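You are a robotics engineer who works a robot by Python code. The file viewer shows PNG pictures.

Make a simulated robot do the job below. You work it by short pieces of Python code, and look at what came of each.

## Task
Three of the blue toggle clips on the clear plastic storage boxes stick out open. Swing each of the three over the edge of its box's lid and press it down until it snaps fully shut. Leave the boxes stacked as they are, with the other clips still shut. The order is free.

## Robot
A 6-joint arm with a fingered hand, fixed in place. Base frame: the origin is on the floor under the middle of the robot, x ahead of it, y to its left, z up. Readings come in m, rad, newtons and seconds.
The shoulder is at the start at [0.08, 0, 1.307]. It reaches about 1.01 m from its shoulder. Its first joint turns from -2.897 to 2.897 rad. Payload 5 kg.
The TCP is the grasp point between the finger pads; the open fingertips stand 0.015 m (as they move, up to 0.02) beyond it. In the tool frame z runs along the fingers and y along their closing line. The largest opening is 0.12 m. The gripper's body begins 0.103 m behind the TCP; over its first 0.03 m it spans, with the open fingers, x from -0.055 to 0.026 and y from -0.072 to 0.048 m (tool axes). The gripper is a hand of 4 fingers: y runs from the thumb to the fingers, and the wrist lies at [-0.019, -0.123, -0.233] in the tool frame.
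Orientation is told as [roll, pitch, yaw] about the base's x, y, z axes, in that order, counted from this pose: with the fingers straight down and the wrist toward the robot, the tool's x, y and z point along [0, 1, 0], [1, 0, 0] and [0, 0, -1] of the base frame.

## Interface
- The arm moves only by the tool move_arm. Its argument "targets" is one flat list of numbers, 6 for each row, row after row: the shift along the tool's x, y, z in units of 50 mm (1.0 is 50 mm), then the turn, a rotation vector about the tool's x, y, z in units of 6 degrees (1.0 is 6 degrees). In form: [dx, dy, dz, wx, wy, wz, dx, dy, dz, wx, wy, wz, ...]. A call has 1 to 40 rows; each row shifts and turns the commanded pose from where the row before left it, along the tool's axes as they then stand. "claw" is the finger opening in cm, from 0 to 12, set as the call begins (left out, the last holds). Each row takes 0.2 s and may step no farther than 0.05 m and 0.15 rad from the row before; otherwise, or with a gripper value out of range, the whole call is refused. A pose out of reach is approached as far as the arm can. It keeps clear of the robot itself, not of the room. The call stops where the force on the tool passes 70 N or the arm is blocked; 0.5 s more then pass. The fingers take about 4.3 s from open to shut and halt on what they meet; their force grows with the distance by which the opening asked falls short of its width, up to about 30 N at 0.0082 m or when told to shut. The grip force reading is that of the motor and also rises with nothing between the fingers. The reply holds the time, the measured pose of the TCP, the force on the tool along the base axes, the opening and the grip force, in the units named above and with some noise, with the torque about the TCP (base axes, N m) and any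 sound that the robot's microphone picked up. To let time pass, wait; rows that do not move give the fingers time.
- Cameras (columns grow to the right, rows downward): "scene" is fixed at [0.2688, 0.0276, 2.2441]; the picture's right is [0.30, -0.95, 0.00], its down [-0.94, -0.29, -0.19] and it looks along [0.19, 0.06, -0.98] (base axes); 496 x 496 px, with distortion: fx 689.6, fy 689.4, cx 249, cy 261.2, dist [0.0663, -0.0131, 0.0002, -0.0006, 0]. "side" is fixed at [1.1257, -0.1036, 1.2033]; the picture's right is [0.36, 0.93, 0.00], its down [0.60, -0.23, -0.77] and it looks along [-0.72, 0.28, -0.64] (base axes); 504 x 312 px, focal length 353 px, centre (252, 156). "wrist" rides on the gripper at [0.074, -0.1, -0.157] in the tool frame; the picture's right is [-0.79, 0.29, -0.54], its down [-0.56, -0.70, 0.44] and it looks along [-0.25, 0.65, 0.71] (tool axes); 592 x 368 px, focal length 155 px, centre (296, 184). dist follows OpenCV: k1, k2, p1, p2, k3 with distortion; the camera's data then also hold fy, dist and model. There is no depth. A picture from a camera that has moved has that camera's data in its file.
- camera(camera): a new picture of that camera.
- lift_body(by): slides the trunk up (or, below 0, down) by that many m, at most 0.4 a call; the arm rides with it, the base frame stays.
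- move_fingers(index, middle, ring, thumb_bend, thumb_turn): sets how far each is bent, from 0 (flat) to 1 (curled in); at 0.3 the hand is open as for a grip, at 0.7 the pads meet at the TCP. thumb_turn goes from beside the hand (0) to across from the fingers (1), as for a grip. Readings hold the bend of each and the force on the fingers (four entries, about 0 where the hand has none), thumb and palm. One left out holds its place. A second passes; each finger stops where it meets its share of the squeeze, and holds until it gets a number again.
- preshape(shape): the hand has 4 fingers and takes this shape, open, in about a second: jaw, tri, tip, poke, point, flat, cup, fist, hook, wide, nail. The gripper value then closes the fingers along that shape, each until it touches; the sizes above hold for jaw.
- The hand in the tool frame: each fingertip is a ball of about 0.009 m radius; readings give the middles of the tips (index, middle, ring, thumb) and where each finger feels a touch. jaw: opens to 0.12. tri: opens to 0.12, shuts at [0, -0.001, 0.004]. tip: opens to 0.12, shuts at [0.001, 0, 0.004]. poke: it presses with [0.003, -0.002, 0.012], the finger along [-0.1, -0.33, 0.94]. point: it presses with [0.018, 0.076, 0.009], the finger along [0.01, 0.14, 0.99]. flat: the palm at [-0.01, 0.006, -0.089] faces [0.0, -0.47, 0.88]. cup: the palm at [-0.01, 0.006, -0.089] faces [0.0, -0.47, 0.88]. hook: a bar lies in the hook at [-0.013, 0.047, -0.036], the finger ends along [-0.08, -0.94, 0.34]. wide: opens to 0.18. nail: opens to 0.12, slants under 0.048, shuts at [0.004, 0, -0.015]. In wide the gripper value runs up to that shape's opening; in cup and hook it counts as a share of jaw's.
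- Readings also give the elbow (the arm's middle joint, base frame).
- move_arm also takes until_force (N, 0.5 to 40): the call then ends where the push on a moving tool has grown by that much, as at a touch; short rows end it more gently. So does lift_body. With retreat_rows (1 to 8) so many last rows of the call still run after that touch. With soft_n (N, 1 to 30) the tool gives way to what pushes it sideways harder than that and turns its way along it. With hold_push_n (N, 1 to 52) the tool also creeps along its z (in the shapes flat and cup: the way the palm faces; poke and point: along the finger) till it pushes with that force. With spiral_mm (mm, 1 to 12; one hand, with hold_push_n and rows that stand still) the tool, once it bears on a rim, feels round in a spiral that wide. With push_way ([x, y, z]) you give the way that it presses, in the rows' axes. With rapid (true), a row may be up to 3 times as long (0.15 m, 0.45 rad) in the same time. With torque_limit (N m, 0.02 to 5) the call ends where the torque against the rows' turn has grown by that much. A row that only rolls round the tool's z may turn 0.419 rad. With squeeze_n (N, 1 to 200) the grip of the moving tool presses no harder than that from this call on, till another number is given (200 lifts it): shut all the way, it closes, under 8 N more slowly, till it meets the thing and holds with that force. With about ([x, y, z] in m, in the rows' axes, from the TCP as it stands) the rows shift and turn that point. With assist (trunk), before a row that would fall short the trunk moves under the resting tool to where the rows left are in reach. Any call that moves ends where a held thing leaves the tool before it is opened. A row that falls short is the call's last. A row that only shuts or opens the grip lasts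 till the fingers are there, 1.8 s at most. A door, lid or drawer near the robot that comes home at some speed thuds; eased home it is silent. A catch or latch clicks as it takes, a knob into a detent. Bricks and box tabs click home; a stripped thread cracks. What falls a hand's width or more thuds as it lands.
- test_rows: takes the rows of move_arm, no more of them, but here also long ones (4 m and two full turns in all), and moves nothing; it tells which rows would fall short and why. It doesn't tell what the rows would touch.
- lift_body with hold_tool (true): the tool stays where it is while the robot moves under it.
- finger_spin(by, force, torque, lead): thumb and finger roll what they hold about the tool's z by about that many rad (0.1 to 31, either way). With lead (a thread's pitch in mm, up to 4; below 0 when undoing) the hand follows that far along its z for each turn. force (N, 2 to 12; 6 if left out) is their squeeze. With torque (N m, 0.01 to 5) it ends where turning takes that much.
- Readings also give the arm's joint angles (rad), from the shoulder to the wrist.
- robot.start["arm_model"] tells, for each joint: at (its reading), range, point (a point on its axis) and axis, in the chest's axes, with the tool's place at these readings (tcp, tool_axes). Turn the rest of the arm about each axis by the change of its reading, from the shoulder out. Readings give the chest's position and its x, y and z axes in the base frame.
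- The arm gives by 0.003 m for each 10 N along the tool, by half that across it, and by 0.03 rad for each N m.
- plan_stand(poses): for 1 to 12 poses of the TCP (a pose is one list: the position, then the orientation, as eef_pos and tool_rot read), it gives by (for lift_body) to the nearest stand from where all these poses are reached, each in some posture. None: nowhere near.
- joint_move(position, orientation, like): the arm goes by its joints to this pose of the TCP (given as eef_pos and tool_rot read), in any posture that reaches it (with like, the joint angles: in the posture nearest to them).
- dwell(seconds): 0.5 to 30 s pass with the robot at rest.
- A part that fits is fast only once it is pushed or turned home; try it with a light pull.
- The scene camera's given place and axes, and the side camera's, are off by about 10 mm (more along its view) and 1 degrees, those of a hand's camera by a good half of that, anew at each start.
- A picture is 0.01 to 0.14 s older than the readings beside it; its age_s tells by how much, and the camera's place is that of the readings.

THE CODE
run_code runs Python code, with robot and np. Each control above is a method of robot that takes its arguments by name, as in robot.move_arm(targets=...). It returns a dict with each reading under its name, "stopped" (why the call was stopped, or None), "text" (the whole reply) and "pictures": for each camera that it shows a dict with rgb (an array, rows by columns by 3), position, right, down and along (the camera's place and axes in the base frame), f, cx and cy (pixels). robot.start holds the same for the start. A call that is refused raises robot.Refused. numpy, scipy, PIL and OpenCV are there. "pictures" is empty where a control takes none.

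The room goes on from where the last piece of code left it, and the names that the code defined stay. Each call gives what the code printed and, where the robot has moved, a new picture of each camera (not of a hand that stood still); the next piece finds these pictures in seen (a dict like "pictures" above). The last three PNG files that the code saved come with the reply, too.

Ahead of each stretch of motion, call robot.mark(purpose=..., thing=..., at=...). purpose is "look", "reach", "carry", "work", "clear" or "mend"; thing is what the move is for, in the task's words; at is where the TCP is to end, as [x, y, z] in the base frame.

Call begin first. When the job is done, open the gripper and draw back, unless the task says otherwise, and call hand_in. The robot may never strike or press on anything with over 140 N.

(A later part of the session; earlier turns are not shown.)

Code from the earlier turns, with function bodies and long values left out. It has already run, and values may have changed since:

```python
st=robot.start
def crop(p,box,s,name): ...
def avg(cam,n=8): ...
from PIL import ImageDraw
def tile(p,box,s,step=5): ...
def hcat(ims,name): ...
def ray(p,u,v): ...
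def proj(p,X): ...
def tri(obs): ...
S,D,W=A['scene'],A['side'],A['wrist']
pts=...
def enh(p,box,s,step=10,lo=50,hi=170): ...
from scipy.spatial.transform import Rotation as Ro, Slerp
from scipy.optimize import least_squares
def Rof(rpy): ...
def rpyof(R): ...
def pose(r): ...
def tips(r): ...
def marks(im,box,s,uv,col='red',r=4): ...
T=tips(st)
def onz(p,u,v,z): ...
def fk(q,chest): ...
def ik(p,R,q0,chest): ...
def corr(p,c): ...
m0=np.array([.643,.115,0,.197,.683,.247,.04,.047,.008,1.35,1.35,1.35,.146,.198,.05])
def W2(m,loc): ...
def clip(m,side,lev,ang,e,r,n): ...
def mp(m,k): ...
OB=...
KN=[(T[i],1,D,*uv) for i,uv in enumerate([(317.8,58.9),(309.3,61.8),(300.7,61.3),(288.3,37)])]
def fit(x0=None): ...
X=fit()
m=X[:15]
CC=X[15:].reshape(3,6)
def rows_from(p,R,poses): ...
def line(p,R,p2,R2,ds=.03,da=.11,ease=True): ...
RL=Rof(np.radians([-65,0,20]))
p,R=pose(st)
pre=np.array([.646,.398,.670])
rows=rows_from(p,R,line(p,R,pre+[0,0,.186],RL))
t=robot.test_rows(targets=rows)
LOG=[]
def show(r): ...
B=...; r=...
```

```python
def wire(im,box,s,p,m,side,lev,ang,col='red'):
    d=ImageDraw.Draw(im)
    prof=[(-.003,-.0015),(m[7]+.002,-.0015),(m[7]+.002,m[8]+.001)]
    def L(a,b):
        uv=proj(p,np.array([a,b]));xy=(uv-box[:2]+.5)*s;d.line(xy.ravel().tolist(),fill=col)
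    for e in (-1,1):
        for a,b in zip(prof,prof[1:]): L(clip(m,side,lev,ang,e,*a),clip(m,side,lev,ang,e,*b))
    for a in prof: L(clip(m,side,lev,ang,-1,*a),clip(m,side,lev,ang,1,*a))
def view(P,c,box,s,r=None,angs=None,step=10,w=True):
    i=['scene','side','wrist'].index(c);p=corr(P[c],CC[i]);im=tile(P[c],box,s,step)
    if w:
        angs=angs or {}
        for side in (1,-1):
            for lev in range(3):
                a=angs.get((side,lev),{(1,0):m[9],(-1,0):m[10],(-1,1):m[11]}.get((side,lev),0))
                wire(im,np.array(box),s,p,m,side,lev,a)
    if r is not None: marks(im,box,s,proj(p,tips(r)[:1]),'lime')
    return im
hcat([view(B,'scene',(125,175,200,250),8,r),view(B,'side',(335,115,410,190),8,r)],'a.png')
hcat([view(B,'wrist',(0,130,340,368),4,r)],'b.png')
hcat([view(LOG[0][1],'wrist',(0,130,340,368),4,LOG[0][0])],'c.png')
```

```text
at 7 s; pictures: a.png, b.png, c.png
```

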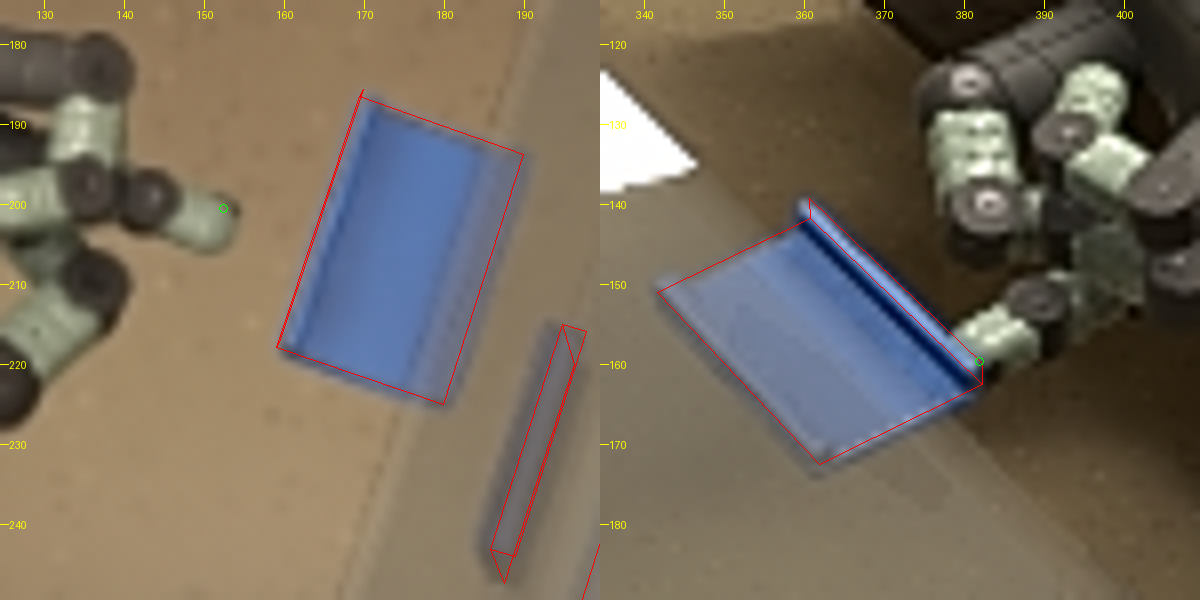

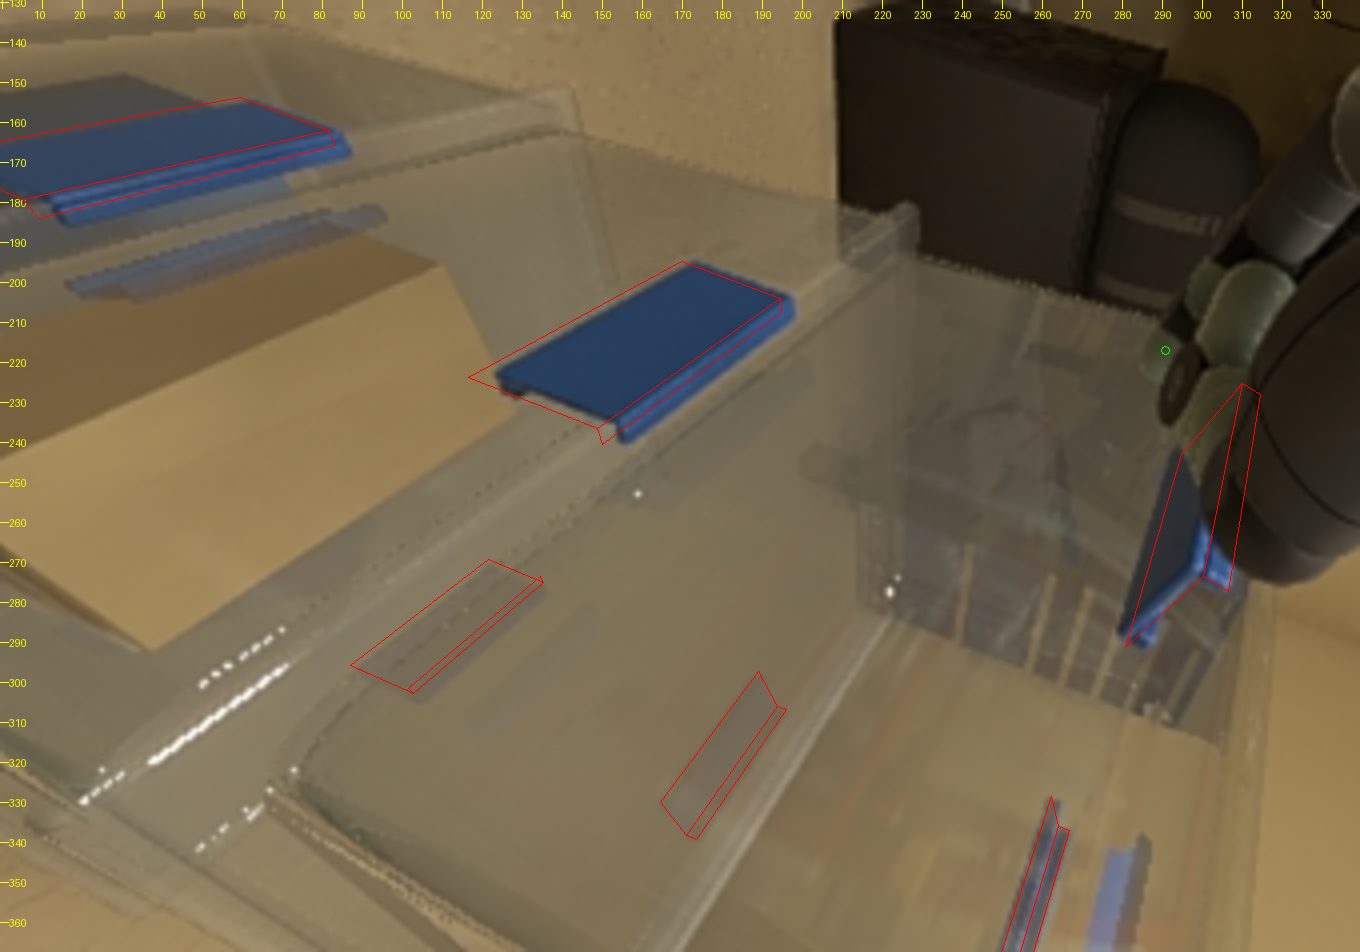

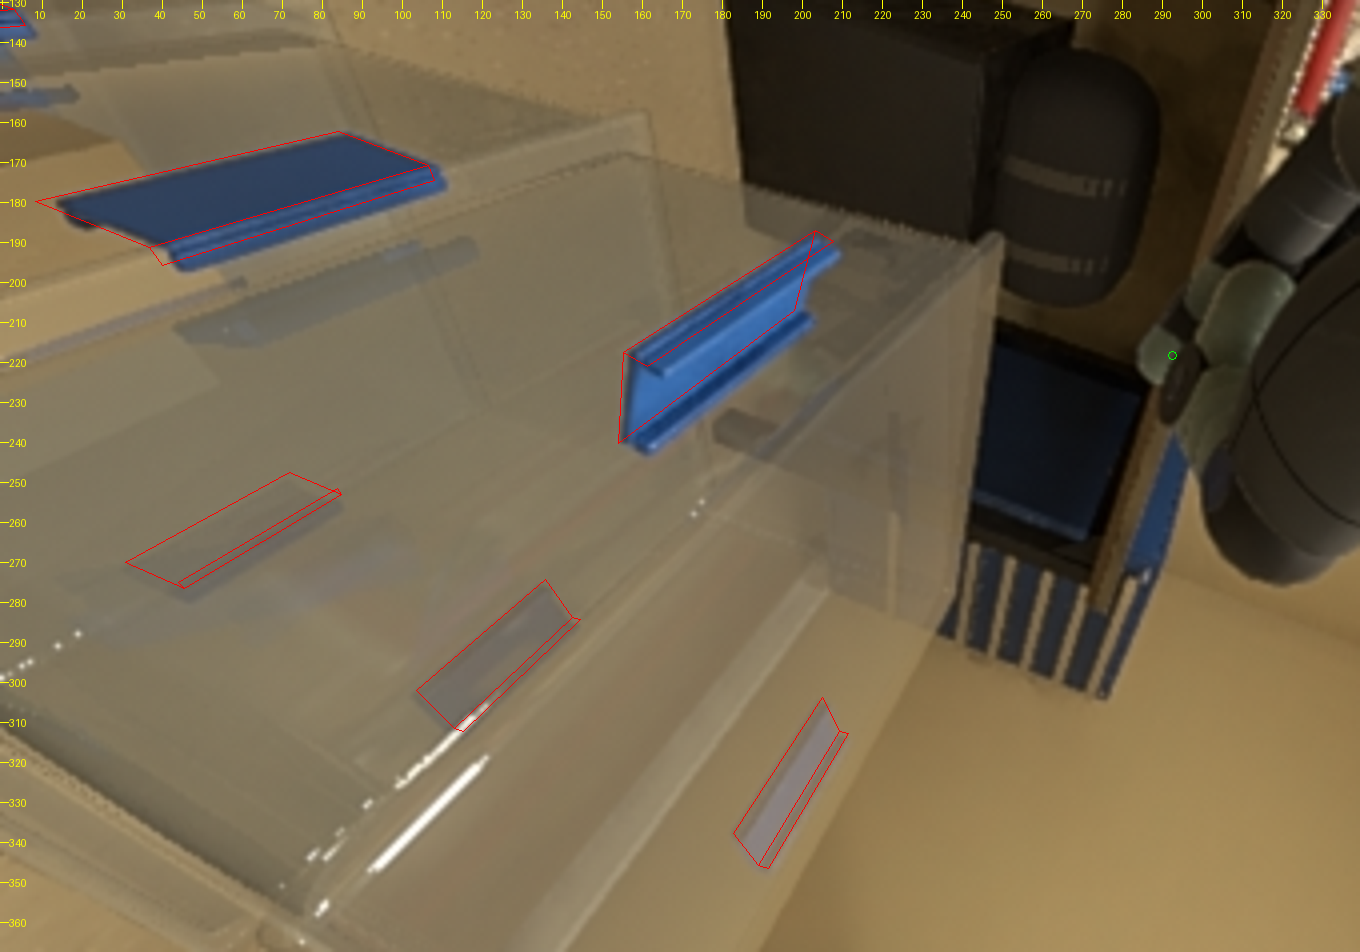

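```python
TH=.005
def mp(m,k):
    w=k.split()
    if w[0]=='lid': return W2(m,[m[12]*(1 if w[1]=='far' else -1),m[13]*(1 if w[2]=='left' else -1),m[4]+m[14]-(m[5] if len(w)>3 else 0)])
    side=1 if w[0][1]=='L' else -1;lev='TMB'.index(w[0][0]);ang={'TL':m[9],'TR':m[10],'MR':m[11]}.get(w[0],0);e=1 if w[2]=='far' else -1
    r,n={'lip':(m[7],m[8]-.001),'end':(m[7]+.001,m[8]),'top':(m[7]+.002,0),'hinge':(0,0),'bot':(0,-.001),'edge':(m[7]+.002,-TH),'ob':(-.002,-TH)}[w[1]]
    return clip(m,side,lev,ang,e,r,n)
w1=LOG[0][1]['wrist'];w2=B['wrist']
OB+=[(k,2,w2,u,v) for k,u,v in [('ML ob near',123.3,222.8),('ML ob far',172.5,194.5),('ML edge near',154.5,234.3),('ML edge far',197.5,203.7),('ML end near',155.5,240.3),('ML end far',198,209),('BL edge near',14,179.3),('BL edge far',85,162.5),('TL ob near',278.5,287.5),('TL edge near',300.5,271.5),('TL end near',306.5,276),('TL hinge near',284,289),('lid far left mid',228,181)]]
OB+=[(k,2,w1,u,v) for k,u,v in [('ML ob near',13,180),('ML ob far',85.5,162.3),('ML edge near',41.5,191.5),('ML edge far',109,171),('ML end near',46,197.2),('ML end far',111,176.5),('TL edge near',155.5,218),('TL edge far',203.5,187),('TL end near',165,223),('TL end far',209.5,192.5),('TL ob near',155,239.5),('TL hinge near',160,240.5),('lid far left',249.5,187.5),('lid far left mid',160.5,157.5)]]
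X=fit(X);m=X[:15];CC=X[15:].reshape(3,6)
for k in ['TL hinge near','TL hinge far','TL edge near','TL edge far','ML edge near','ML edge far','TR hinge near','TR hinge far','TR edge near','MR edge near']: print(k,mp(m,k))
print(robot.camera(camera='side').keys())
```

```text
m [0.6483 0.1183 0.0143 0.1939 0.6868 0.2392 0.0388 0.0459 0.0066 1.2996 1.285  1.3082 0.1452 0.1935 0.0427]
sd [0.0026 0.0012 0.004  0.0008 0.0011 0.0007 0.0002 0.0004 0.0005 0.012  0.0301 0.0393 0.0008 0.0009 0.0009]
[[-0.0046 -0.0012  0.0193  0.0077 -0.0037  0.0044]
 [ 0.0038  0.0058  0.0119  0.005  -0.0125 -0.0002]
 [-0.0007 -0.0014 -0.0027  0.0055  0.0112 -0.0039]]
rms 0.8450689728473381
ML edge near 2 [-0.6496  1.4694]
BL edge near 2 [-1.8064  0.7238]
TL edge near 2 [-1.4174 -0.4591]
TL edge near 2 [ 1.8498 -1.1028]
TL hinge near 2 [-1.4844 -0.8491]
TL hinge near [0.6068 0.3116 0.6868]
TL hinge far [0.6844 0.3127 0.6868]
TL edge near [0.6061 0.3591 0.6948]
TL edge far [0.6837 0.3602 0.6948]
ML edge near [0.6067 0.3166 0.4955]
ML edge far [0.6843 0.3177 0.4955]
TR hinge near [ 0.6123 -0.0761  0.6868]
TR hinge far [ 0.6899 -0.075   0.6868]
TR edge near [ 0.613  -0.1234  0.6955]
MR edge near [ 0.613  -0.1236  0.4552]
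dict_keys(['stopped', 'text', 'taken', 'pictures'])
at 7 s; pictures: none, as the robot has not moved
```

```python
TIP=np.array([.004,.0008,.0047])
def hinge(side,lev): return W2(m,[0,side*m[3],m[4]-lev*m[5]])
def outv(side): return side*np.array([-np.sin(m[2]),np.cos(m[2]),0])
def tcp_at(side,lev,R,u,z): return hinge(side,lev)+outv(side)*u+[0,0,z]-R@TIP
def uz(side,lev,r):
    d=tips(r)[0]-hinge(side,lev);return np.array([d@outv(side),d[2],d[0]])
def arc(deg,rr=.038,n=.013):
    a=np.radians(deg);return rr*np.sin(a)+n*np.cos(a),rr*np.cos(a)-n*np.sin(a)
def go(side,lev,R,path,frm=None,**kw):
    global r,cmd
    p,Q=pose(r) if frm is None else frm
    poses=[(tcp_at(side,lev,R,*x),R) for x in path]
    r=robot.move_arm(targets=rows_from(p,Q,poses),**kw);cmd=poses[-1];show(r);print('u,z,dx',uz(side,lev,r),'aim',path[-1])
nameL='open blue clip on the left of the top box'
robot.mark(purpose='reach',thing=nameL,at=tcp_at(1,0,RL,.041,-.012).tolist())
go(1,0,RL,[(.068,-.022),(.052,-.018),(.041,-.012)])
if not r['stopped']:
    robot.mark(purpose='work',thing=nameL,at=tcp_at(1,0,RL,*arc(0)).tolist())
    go(1,0,RL,[(.0405,-.007)]+[arc(a) for a in np.linspace(75,5,11)],frm=cmd,until_force=6)
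B={c:avg(c,6) for c in ['scene','side','wrist']};LOG.append((r,B))
hcat([view(B,'scene',(140,175,215,250),8,r,{(1,0):0}),view(B,'side',(325,115,400,190),8,r,{(1,0):0})],'a.png')
hcat([view(B,'wrist',(160,150,340,320),6,r,{(1,0):0})],'b.png')
```

```text
{'time': 8.3, 'stopped': None, 'eef_pos': [0.6425, 0.3558, 0.6813], 'tool_rot': [-1.137, -0.005, 0.35], 'wrist_force': [0.1, 0.6, -0.1], 'finger forces': [0.1, 0.0, 0.1, 0.1, 0.1, 0.1], 'bend': [0.71, 0.93, 0.95, 1.0, 1.0]} tip [0.6441 0.354  0.675 ]
  >> joints allow a turn about the tool's z of: [0.349, -1.396]
u,z,dx [ 0.0418 -0.0118 -0.0015] aim (0.041, -0.012)
{'time': 11.2, 'stopped': None, 'eef_pos': [0.6438, 0.3311, 0.73], 'tool_rot': [-1.139, -0.003, 0.348], 'wrist_force': [0.1, 1.1, 0.0], 'finger forces': [0.0, 0.0, 0.0, 0.1, 0.0, 0.0], 'bend': [0.71, 0.93, 0.95, 1.0, 1.0]} tip [0.6445 0.3298 0.7249]
  >> joints allow a turn about the tool's z of: [0.698, -1.571]
  >> heard: click
u,z,dx [ 0.0177  0.0381 -0.0011] aim (np.float64(0.0162624492996037), np.float64(0.03672237387176677))
at 11 s; pictures: scene, wrist, side, a.png, b.png
```

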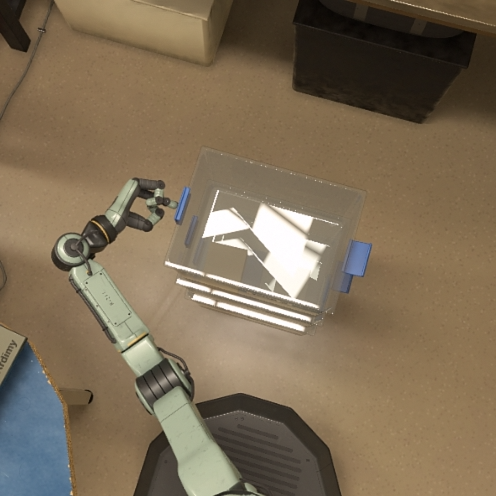

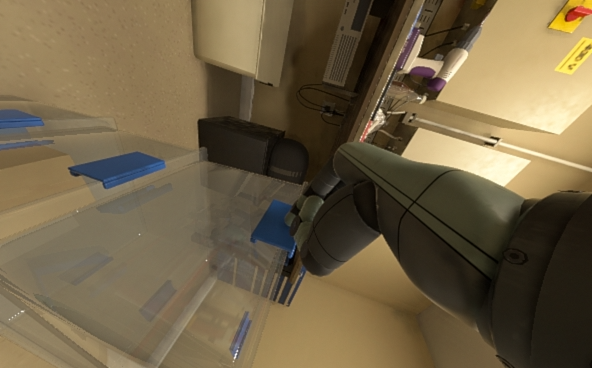

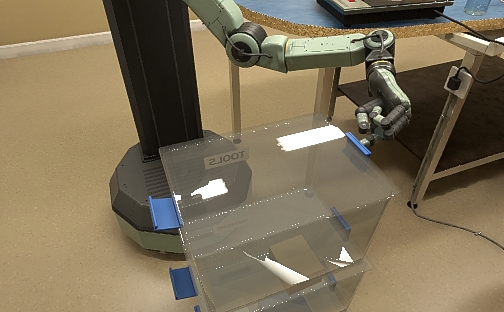

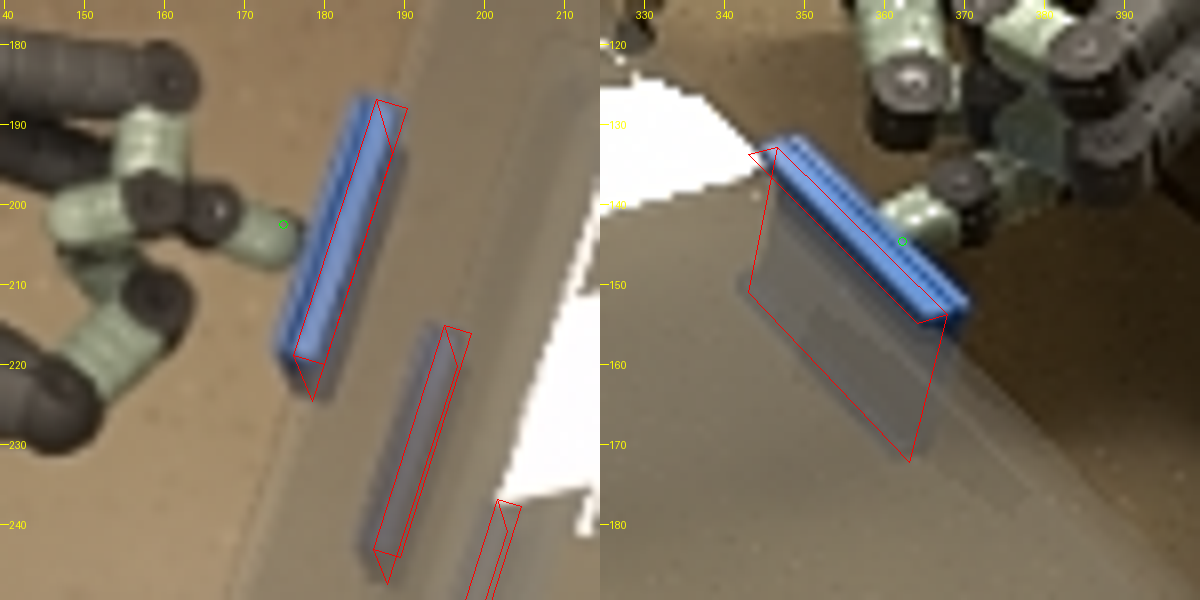

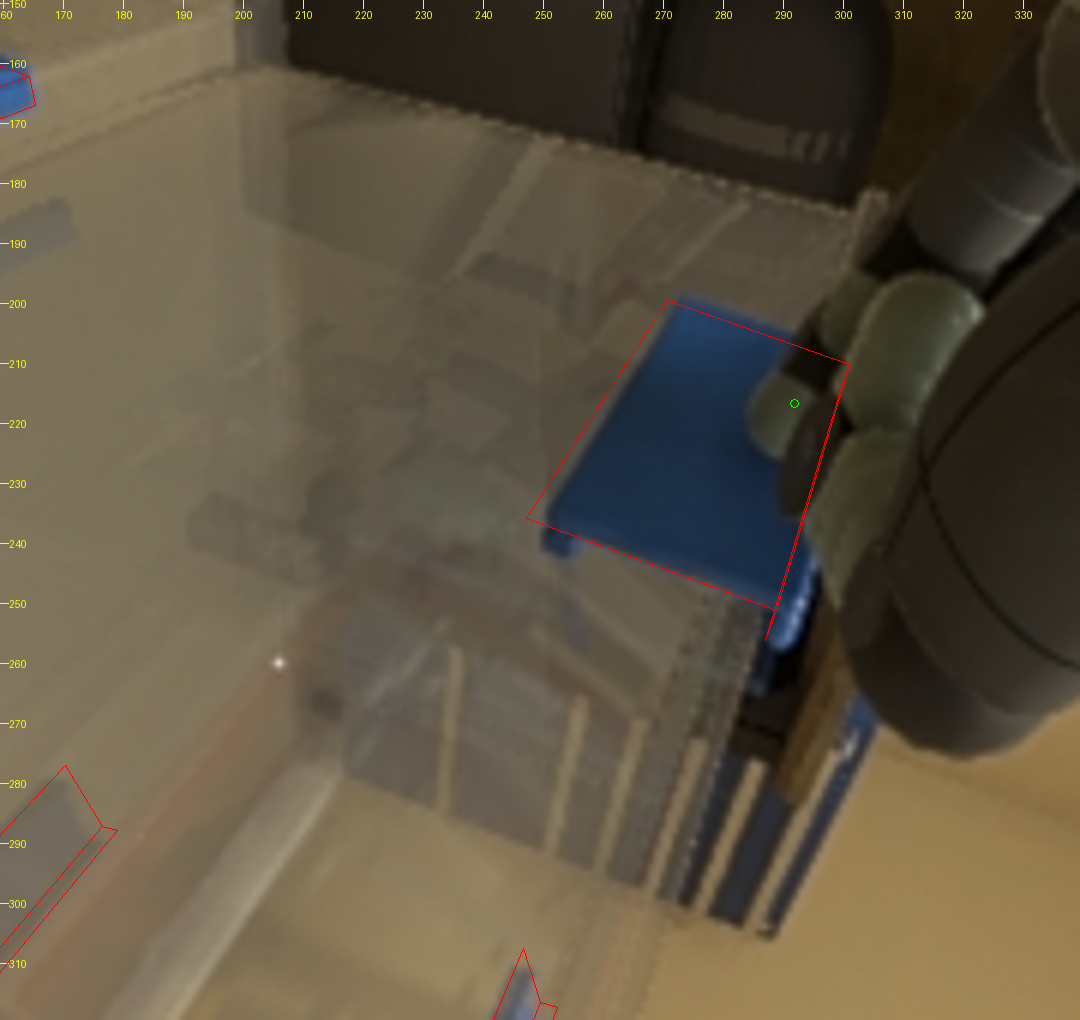

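```python
def wire(im,box,s,p,m,side,lev,ang,col='red'):
    d=ImageDraw.Draw(im)
    prof=[(-.002,-TH),(m[7]+.002,-TH),(m[7]+.001,m[8])]
    def L(a,b):
        uv=proj(p,np.array([a,b]));xy=(uv-box[:2]+.5)*s;d.line(xy.ravel().tolist(),fill=col)
    for e in (-1,1):
        for a,b in zip(prof,prof[1:]): L(clip(m,side,lev,ang,e,*a),clip(m,side,lev,ang,e,*b))
    for a in prof: L(clip(m,side,lev,ang,-1,*a),clip(m,side,lev,ang,1,*a))
hcat([view(B,'scene',(165,180,205,252),13,r,{(1,0):0}),view(B,'side',(322,125,380,245),8,r,{(1,0):0})],'a.png')
hcat([view(B,'wrist',(60,140,180,200),6,r,{(1,0):0}),enh(B['wrist'],(240,190,310,275),10,lo=0,hi=130)],'b.png')
```

```text
at 11 s; pictures: a.png, b.png
```

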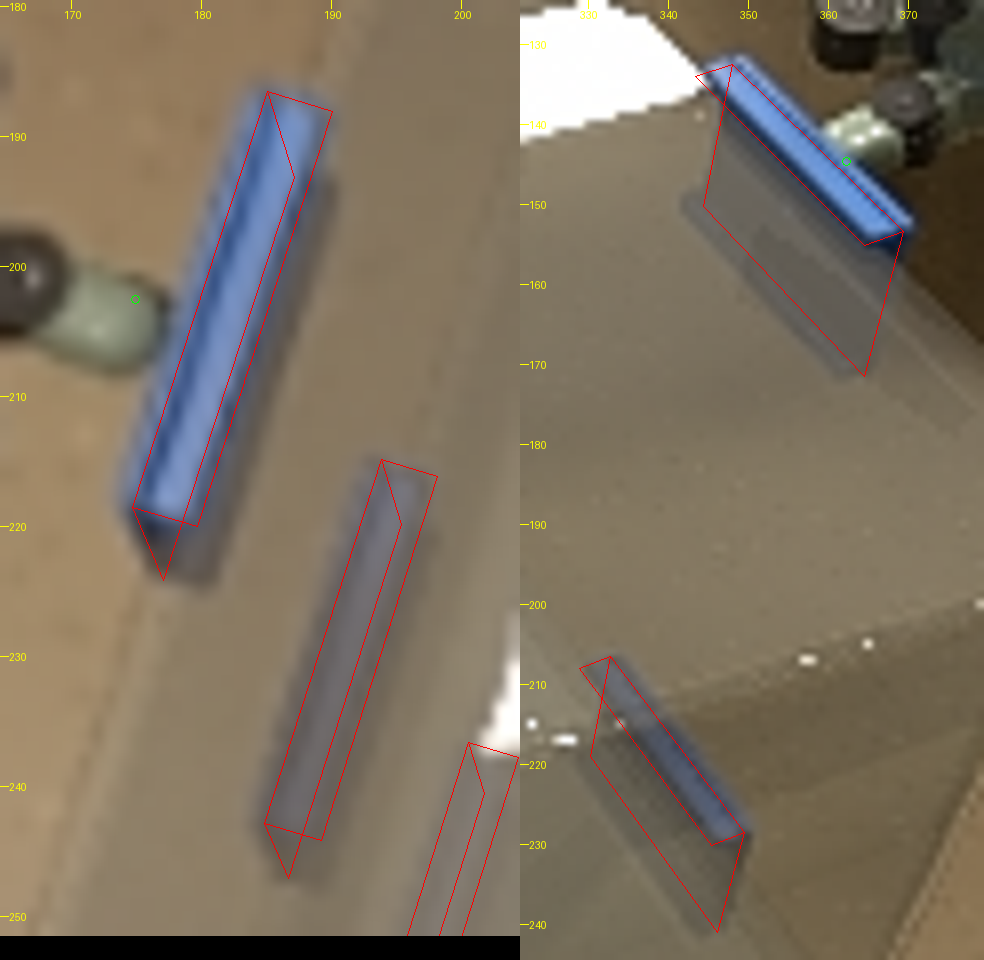

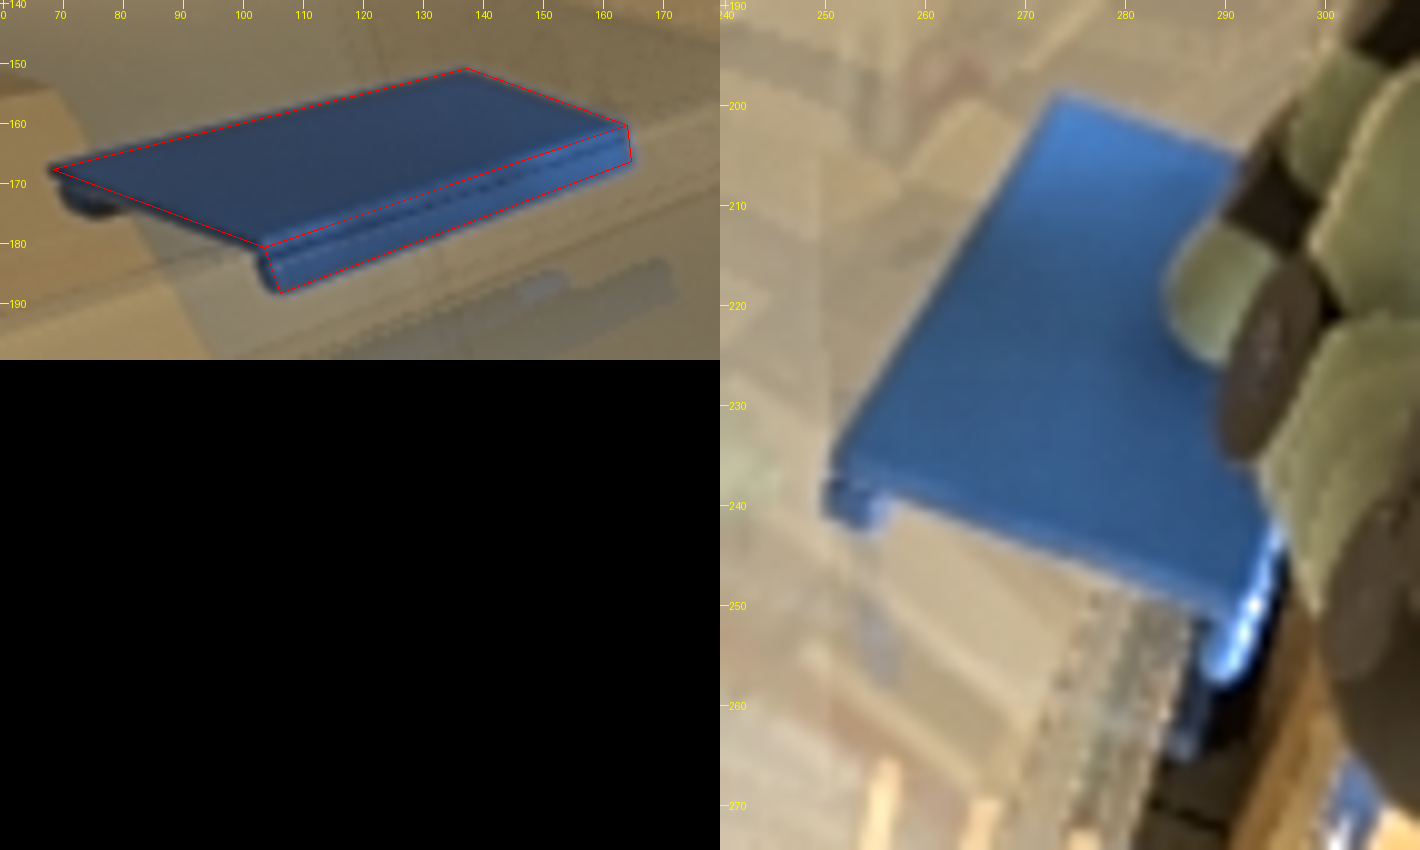

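```python
Bprev=B
go(1,0,RL,[(u,.037) for u in np.arange(.015,.0055,-.0013)],frm=cmd,until_force=6)
B={c:avg(c,6) for c in ['scene','side','wrist']};LOG.append((r,B))
hcat([view(B,'scene',(165,180,205,252),13,r,{(1,0):0}),view(B,'side',(322,125,380,245),8,r,{(1,0):0}),view(B,'side',(143,188,203,308),8,r,{(1,0):0})],'a.png')
hcat([view(B,'wrist',(240,190,310,275),10,r,{(1,0):0}),enh(B['wrist'],(240,190,310,275),10,lo=0,hi=130)],'b.png')
```

```text
{'time': 13.3, 'stopped': None, 'eef_pos': [0.6442, 0.3237, 0.7298], 'tool_rot': [-1.137, -0.004, 0.352], 'wrist_force': [0.3, 3.1, 0.1], 'finger forces': [3.1, 0.0, 0.1, 0.0, 0.0, 0.1], 'bend': [0.72, 0.93, 0.95, 1.0, 1.0]} tip [0.6433 0.3219 0.7253]
  >> touch: [[-0.0029, 0.0001, 0.0116], -, -, -]
  >> joints allow a turn about the tool's z of: [0.873, -1.571]
u,z,dx [ 0.0098  0.0385 -0.0023] aim (np.float64(0.005900000000000006), 0.037)
at 13 s; pictures: scene, wrist, side, a.png, b.png
```

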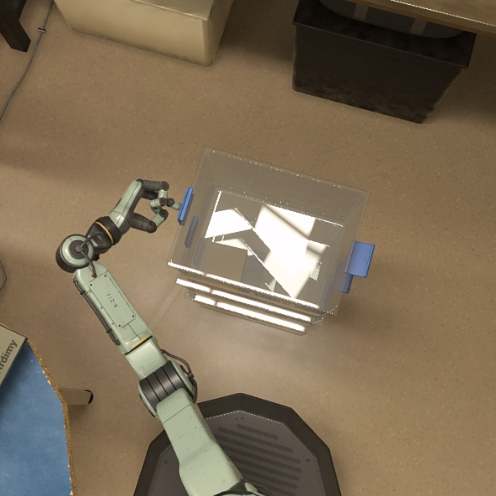

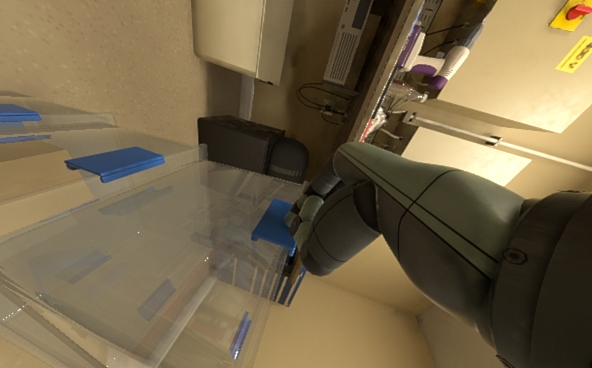

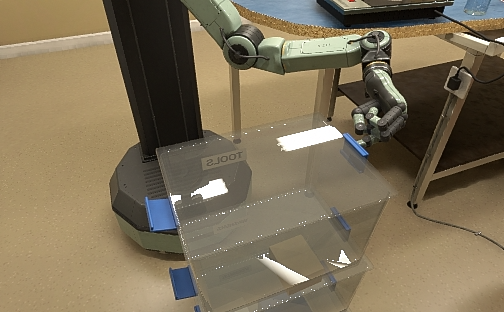

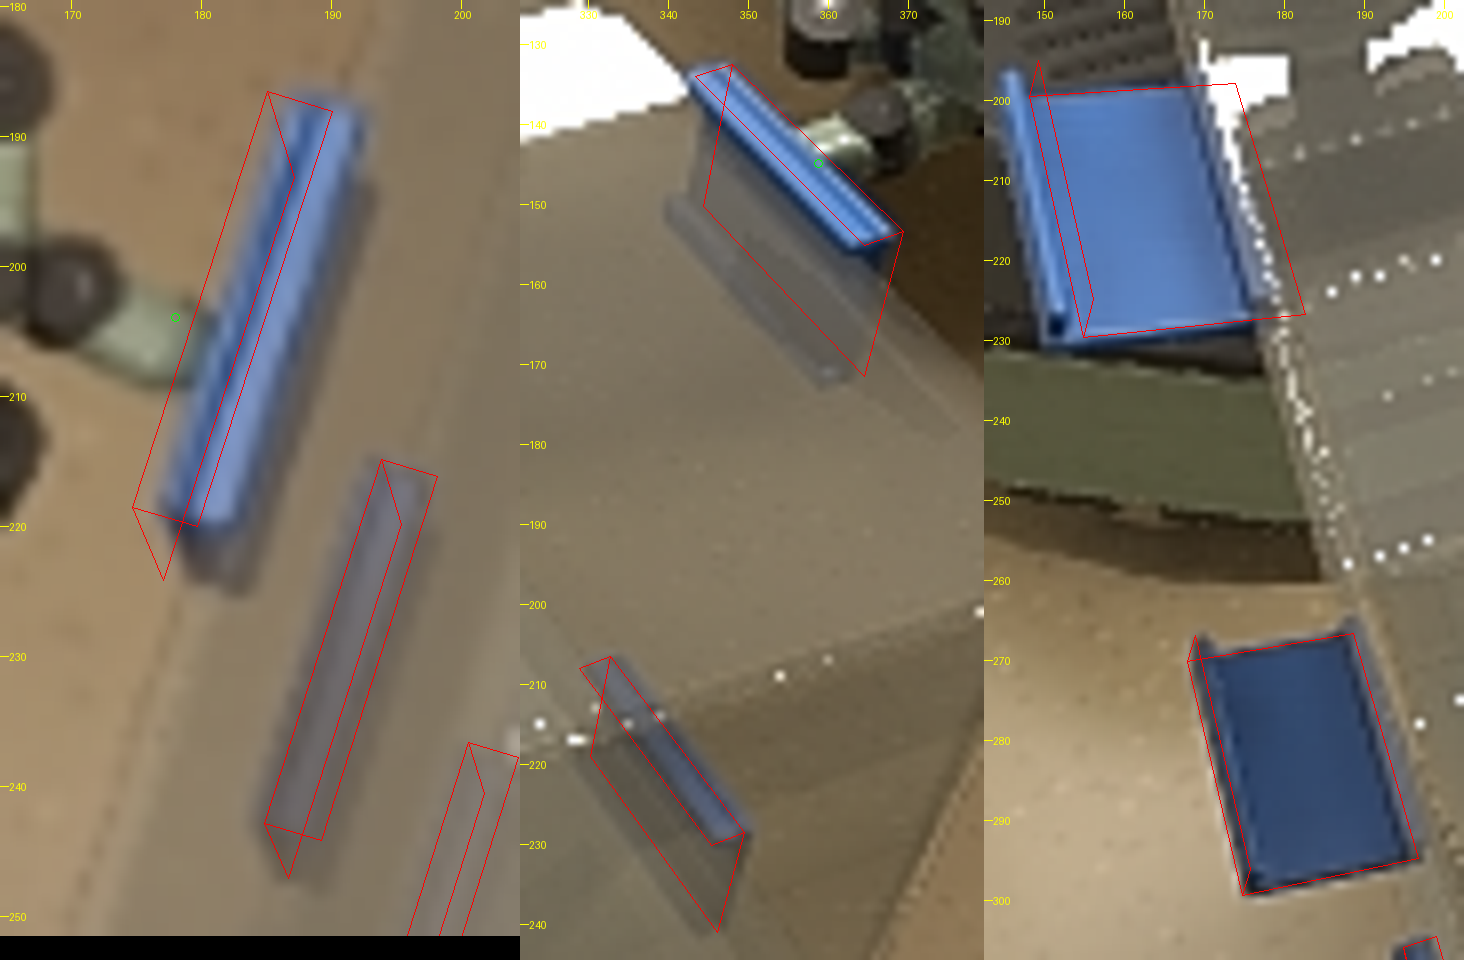

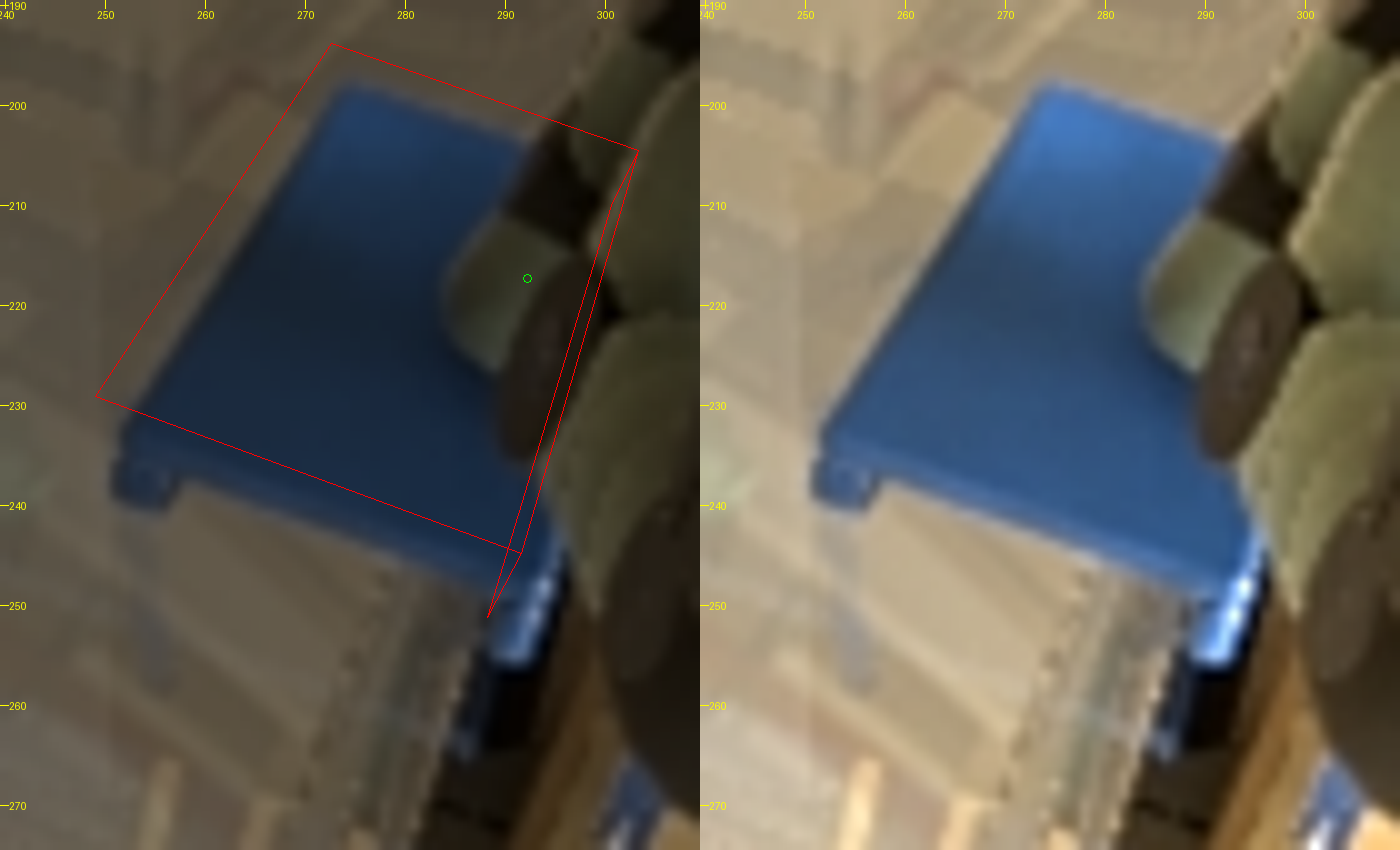

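```python
from scipy.ndimage import map_coordinates
def edgepts(P,a,b,half=3,n=20):
    im=np.asarray(P['rgb'],float)[...,0];a=np.array(a,float);b=np.array(b,float);d=(b-a)/np.linalg.norm(b-a);nn=np.array([-d[1],d[0]])
    s=np.arange(-half,half+.01,.1);out=[]
    for t in np.linspace(0,1,n):
        c=a+(b-a)*t;xy=c+s[:,None]*nn;v=map_coordinates(im,[xy[:,1],xy[:,0]],order=3)
        g=np.abs(np.gradient(v))**3;out.append(c+nn*(g@s)/g.sum())
    return np.array(out)
def tilt(P,a,b,side,lev,e,ci=2):
    p=corr(P,CC[ci]);ex=np.array([np.cos(m[2]),np.sin(m[2]),0]);h=hinge(side,lev)+ex*e*m[6];U=[]
    for u,v in edgepts(P,a,b):
        o,d=ray(p,u,v);x=o+d*((h-o)@ex)/(d@ex)-h;U.append([x@outv(side),x[2]])
    U=np.array(U);k=np.polyfit(U[:,1],U[:,0],1);return round(np.degrees(np.arctan(k[0])),2),U.mean(0),U[[0,-1],1]
print('TL now near',tilt(B['wrist'],(260,238),(284,248.3),1,0,-1),'far',tilt(B['wrist'],(277,198),(289,202.3),1,0,1))
print('TL before near',tilt(Bprev['wrist'],(259,240),(283,249.3),1,0,-1),'far',tilt(Bprev['wrist'],(276,199.3),(288,203.6),1,0,1))
print('ML near',tilt(Bprev['wrist'],(83,174.5),(99,180.3),1,1,-1),'far',tilt(Bprev['wrist'],(141,151.7),(161,159),1,1,1))
print('ML near',tilt(w2,(133,228),(150,234.3),1,1,-1),'far',tilt(w2,(176,195.5),(194,202),1,1,1))
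print('ML near',tilt(w1,(25,186),(39,191.5),1,1,-1),'far',tilt(w1,(88,163),(106,169.7),1,1,1))
```

```text
TL now near (np.float64(0.28), array([-0.0023,  0.0268]), array([0.0121, 0.0414])) far (np.float64(0.29), array([-0.0009,  0.016 ]), array([0.006 , 0.0259]))
TL before near (np.float64(1.63), array([0.0022, 0.0262]), array([0.0114, 0.0408])) far (np.float64(0.81), array([0.0046, 0.0151]), array([0.0051, 0.0252]))
ML near (np.float64(0.35), array([0.0022, 0.0288]), array([0.0175, 0.0403])) far (np.float64(-0.06), array([0.0049, 0.0233]), array([0.0043, 0.0418]))
ML near (np.float64(-0.22), array([0.0044, 0.0282]), array([0.0148, 0.0416])) far (np.float64(0.06), array([0.0062, 0.023 ]), array([0.0048, 0.0412]))
ML near (np.float64(1.47), array([0.0021, 0.0282]), array([0.0139, 0.0406])) far (np.float64(0.28), array([0.0051, 0.021 ]), array([0.0005, 0.0409]))
at 13 s; pictures: none, as the robot has not moved
```

```python
robot.mark(purpose='clear',thing=nameL.replace('open ',''),at=tcp_at(1,0,RL,.032,.085).tolist())
go(1,0,RL,[(.02,.040),(.030,.058),(.032,.085)])
B={c:avg(c,6) for c in ['scene','side','wrist']};LOG.append((r,B))
hcat([view(B,'scene',(330,230,380,302),12,r,{(1,0):0}),view(B,'side',(322,125,380,245),8,r,{(1,0):0}),view(B,'side',(143,188,203,308),8,r,{(1,0):0})],'a.png')
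hcat([view(B,'wrist',(200,180,290,265),10,r,{(1,0):0})],'b.png')
```

```text
{'time': 14.4, 'stopped': None, 'eef_pos': [0.6439, 0.3434, 0.7768], 'tool_rot': [-1.138, -0.003, 0.349], 'wrist_force': [-0.5, 0.5, 0.5], 'finger forces': [0.0, 0.0, 0.1, 0.0, 0.1, 0.0], 'bend': [0.71, 0.93, 0.95, 1.0, 1.0]} tip [0.6441 0.3431 0.7726]
  >> joints allow a turn about the tool's z of: [0.873, -1.571]
u,z,dx [ 0.0309  0.0858 -0.0015] aim (0.032, 0.085)
at 14 s; pictures: scene, wrist, side, a.png, b.png
```

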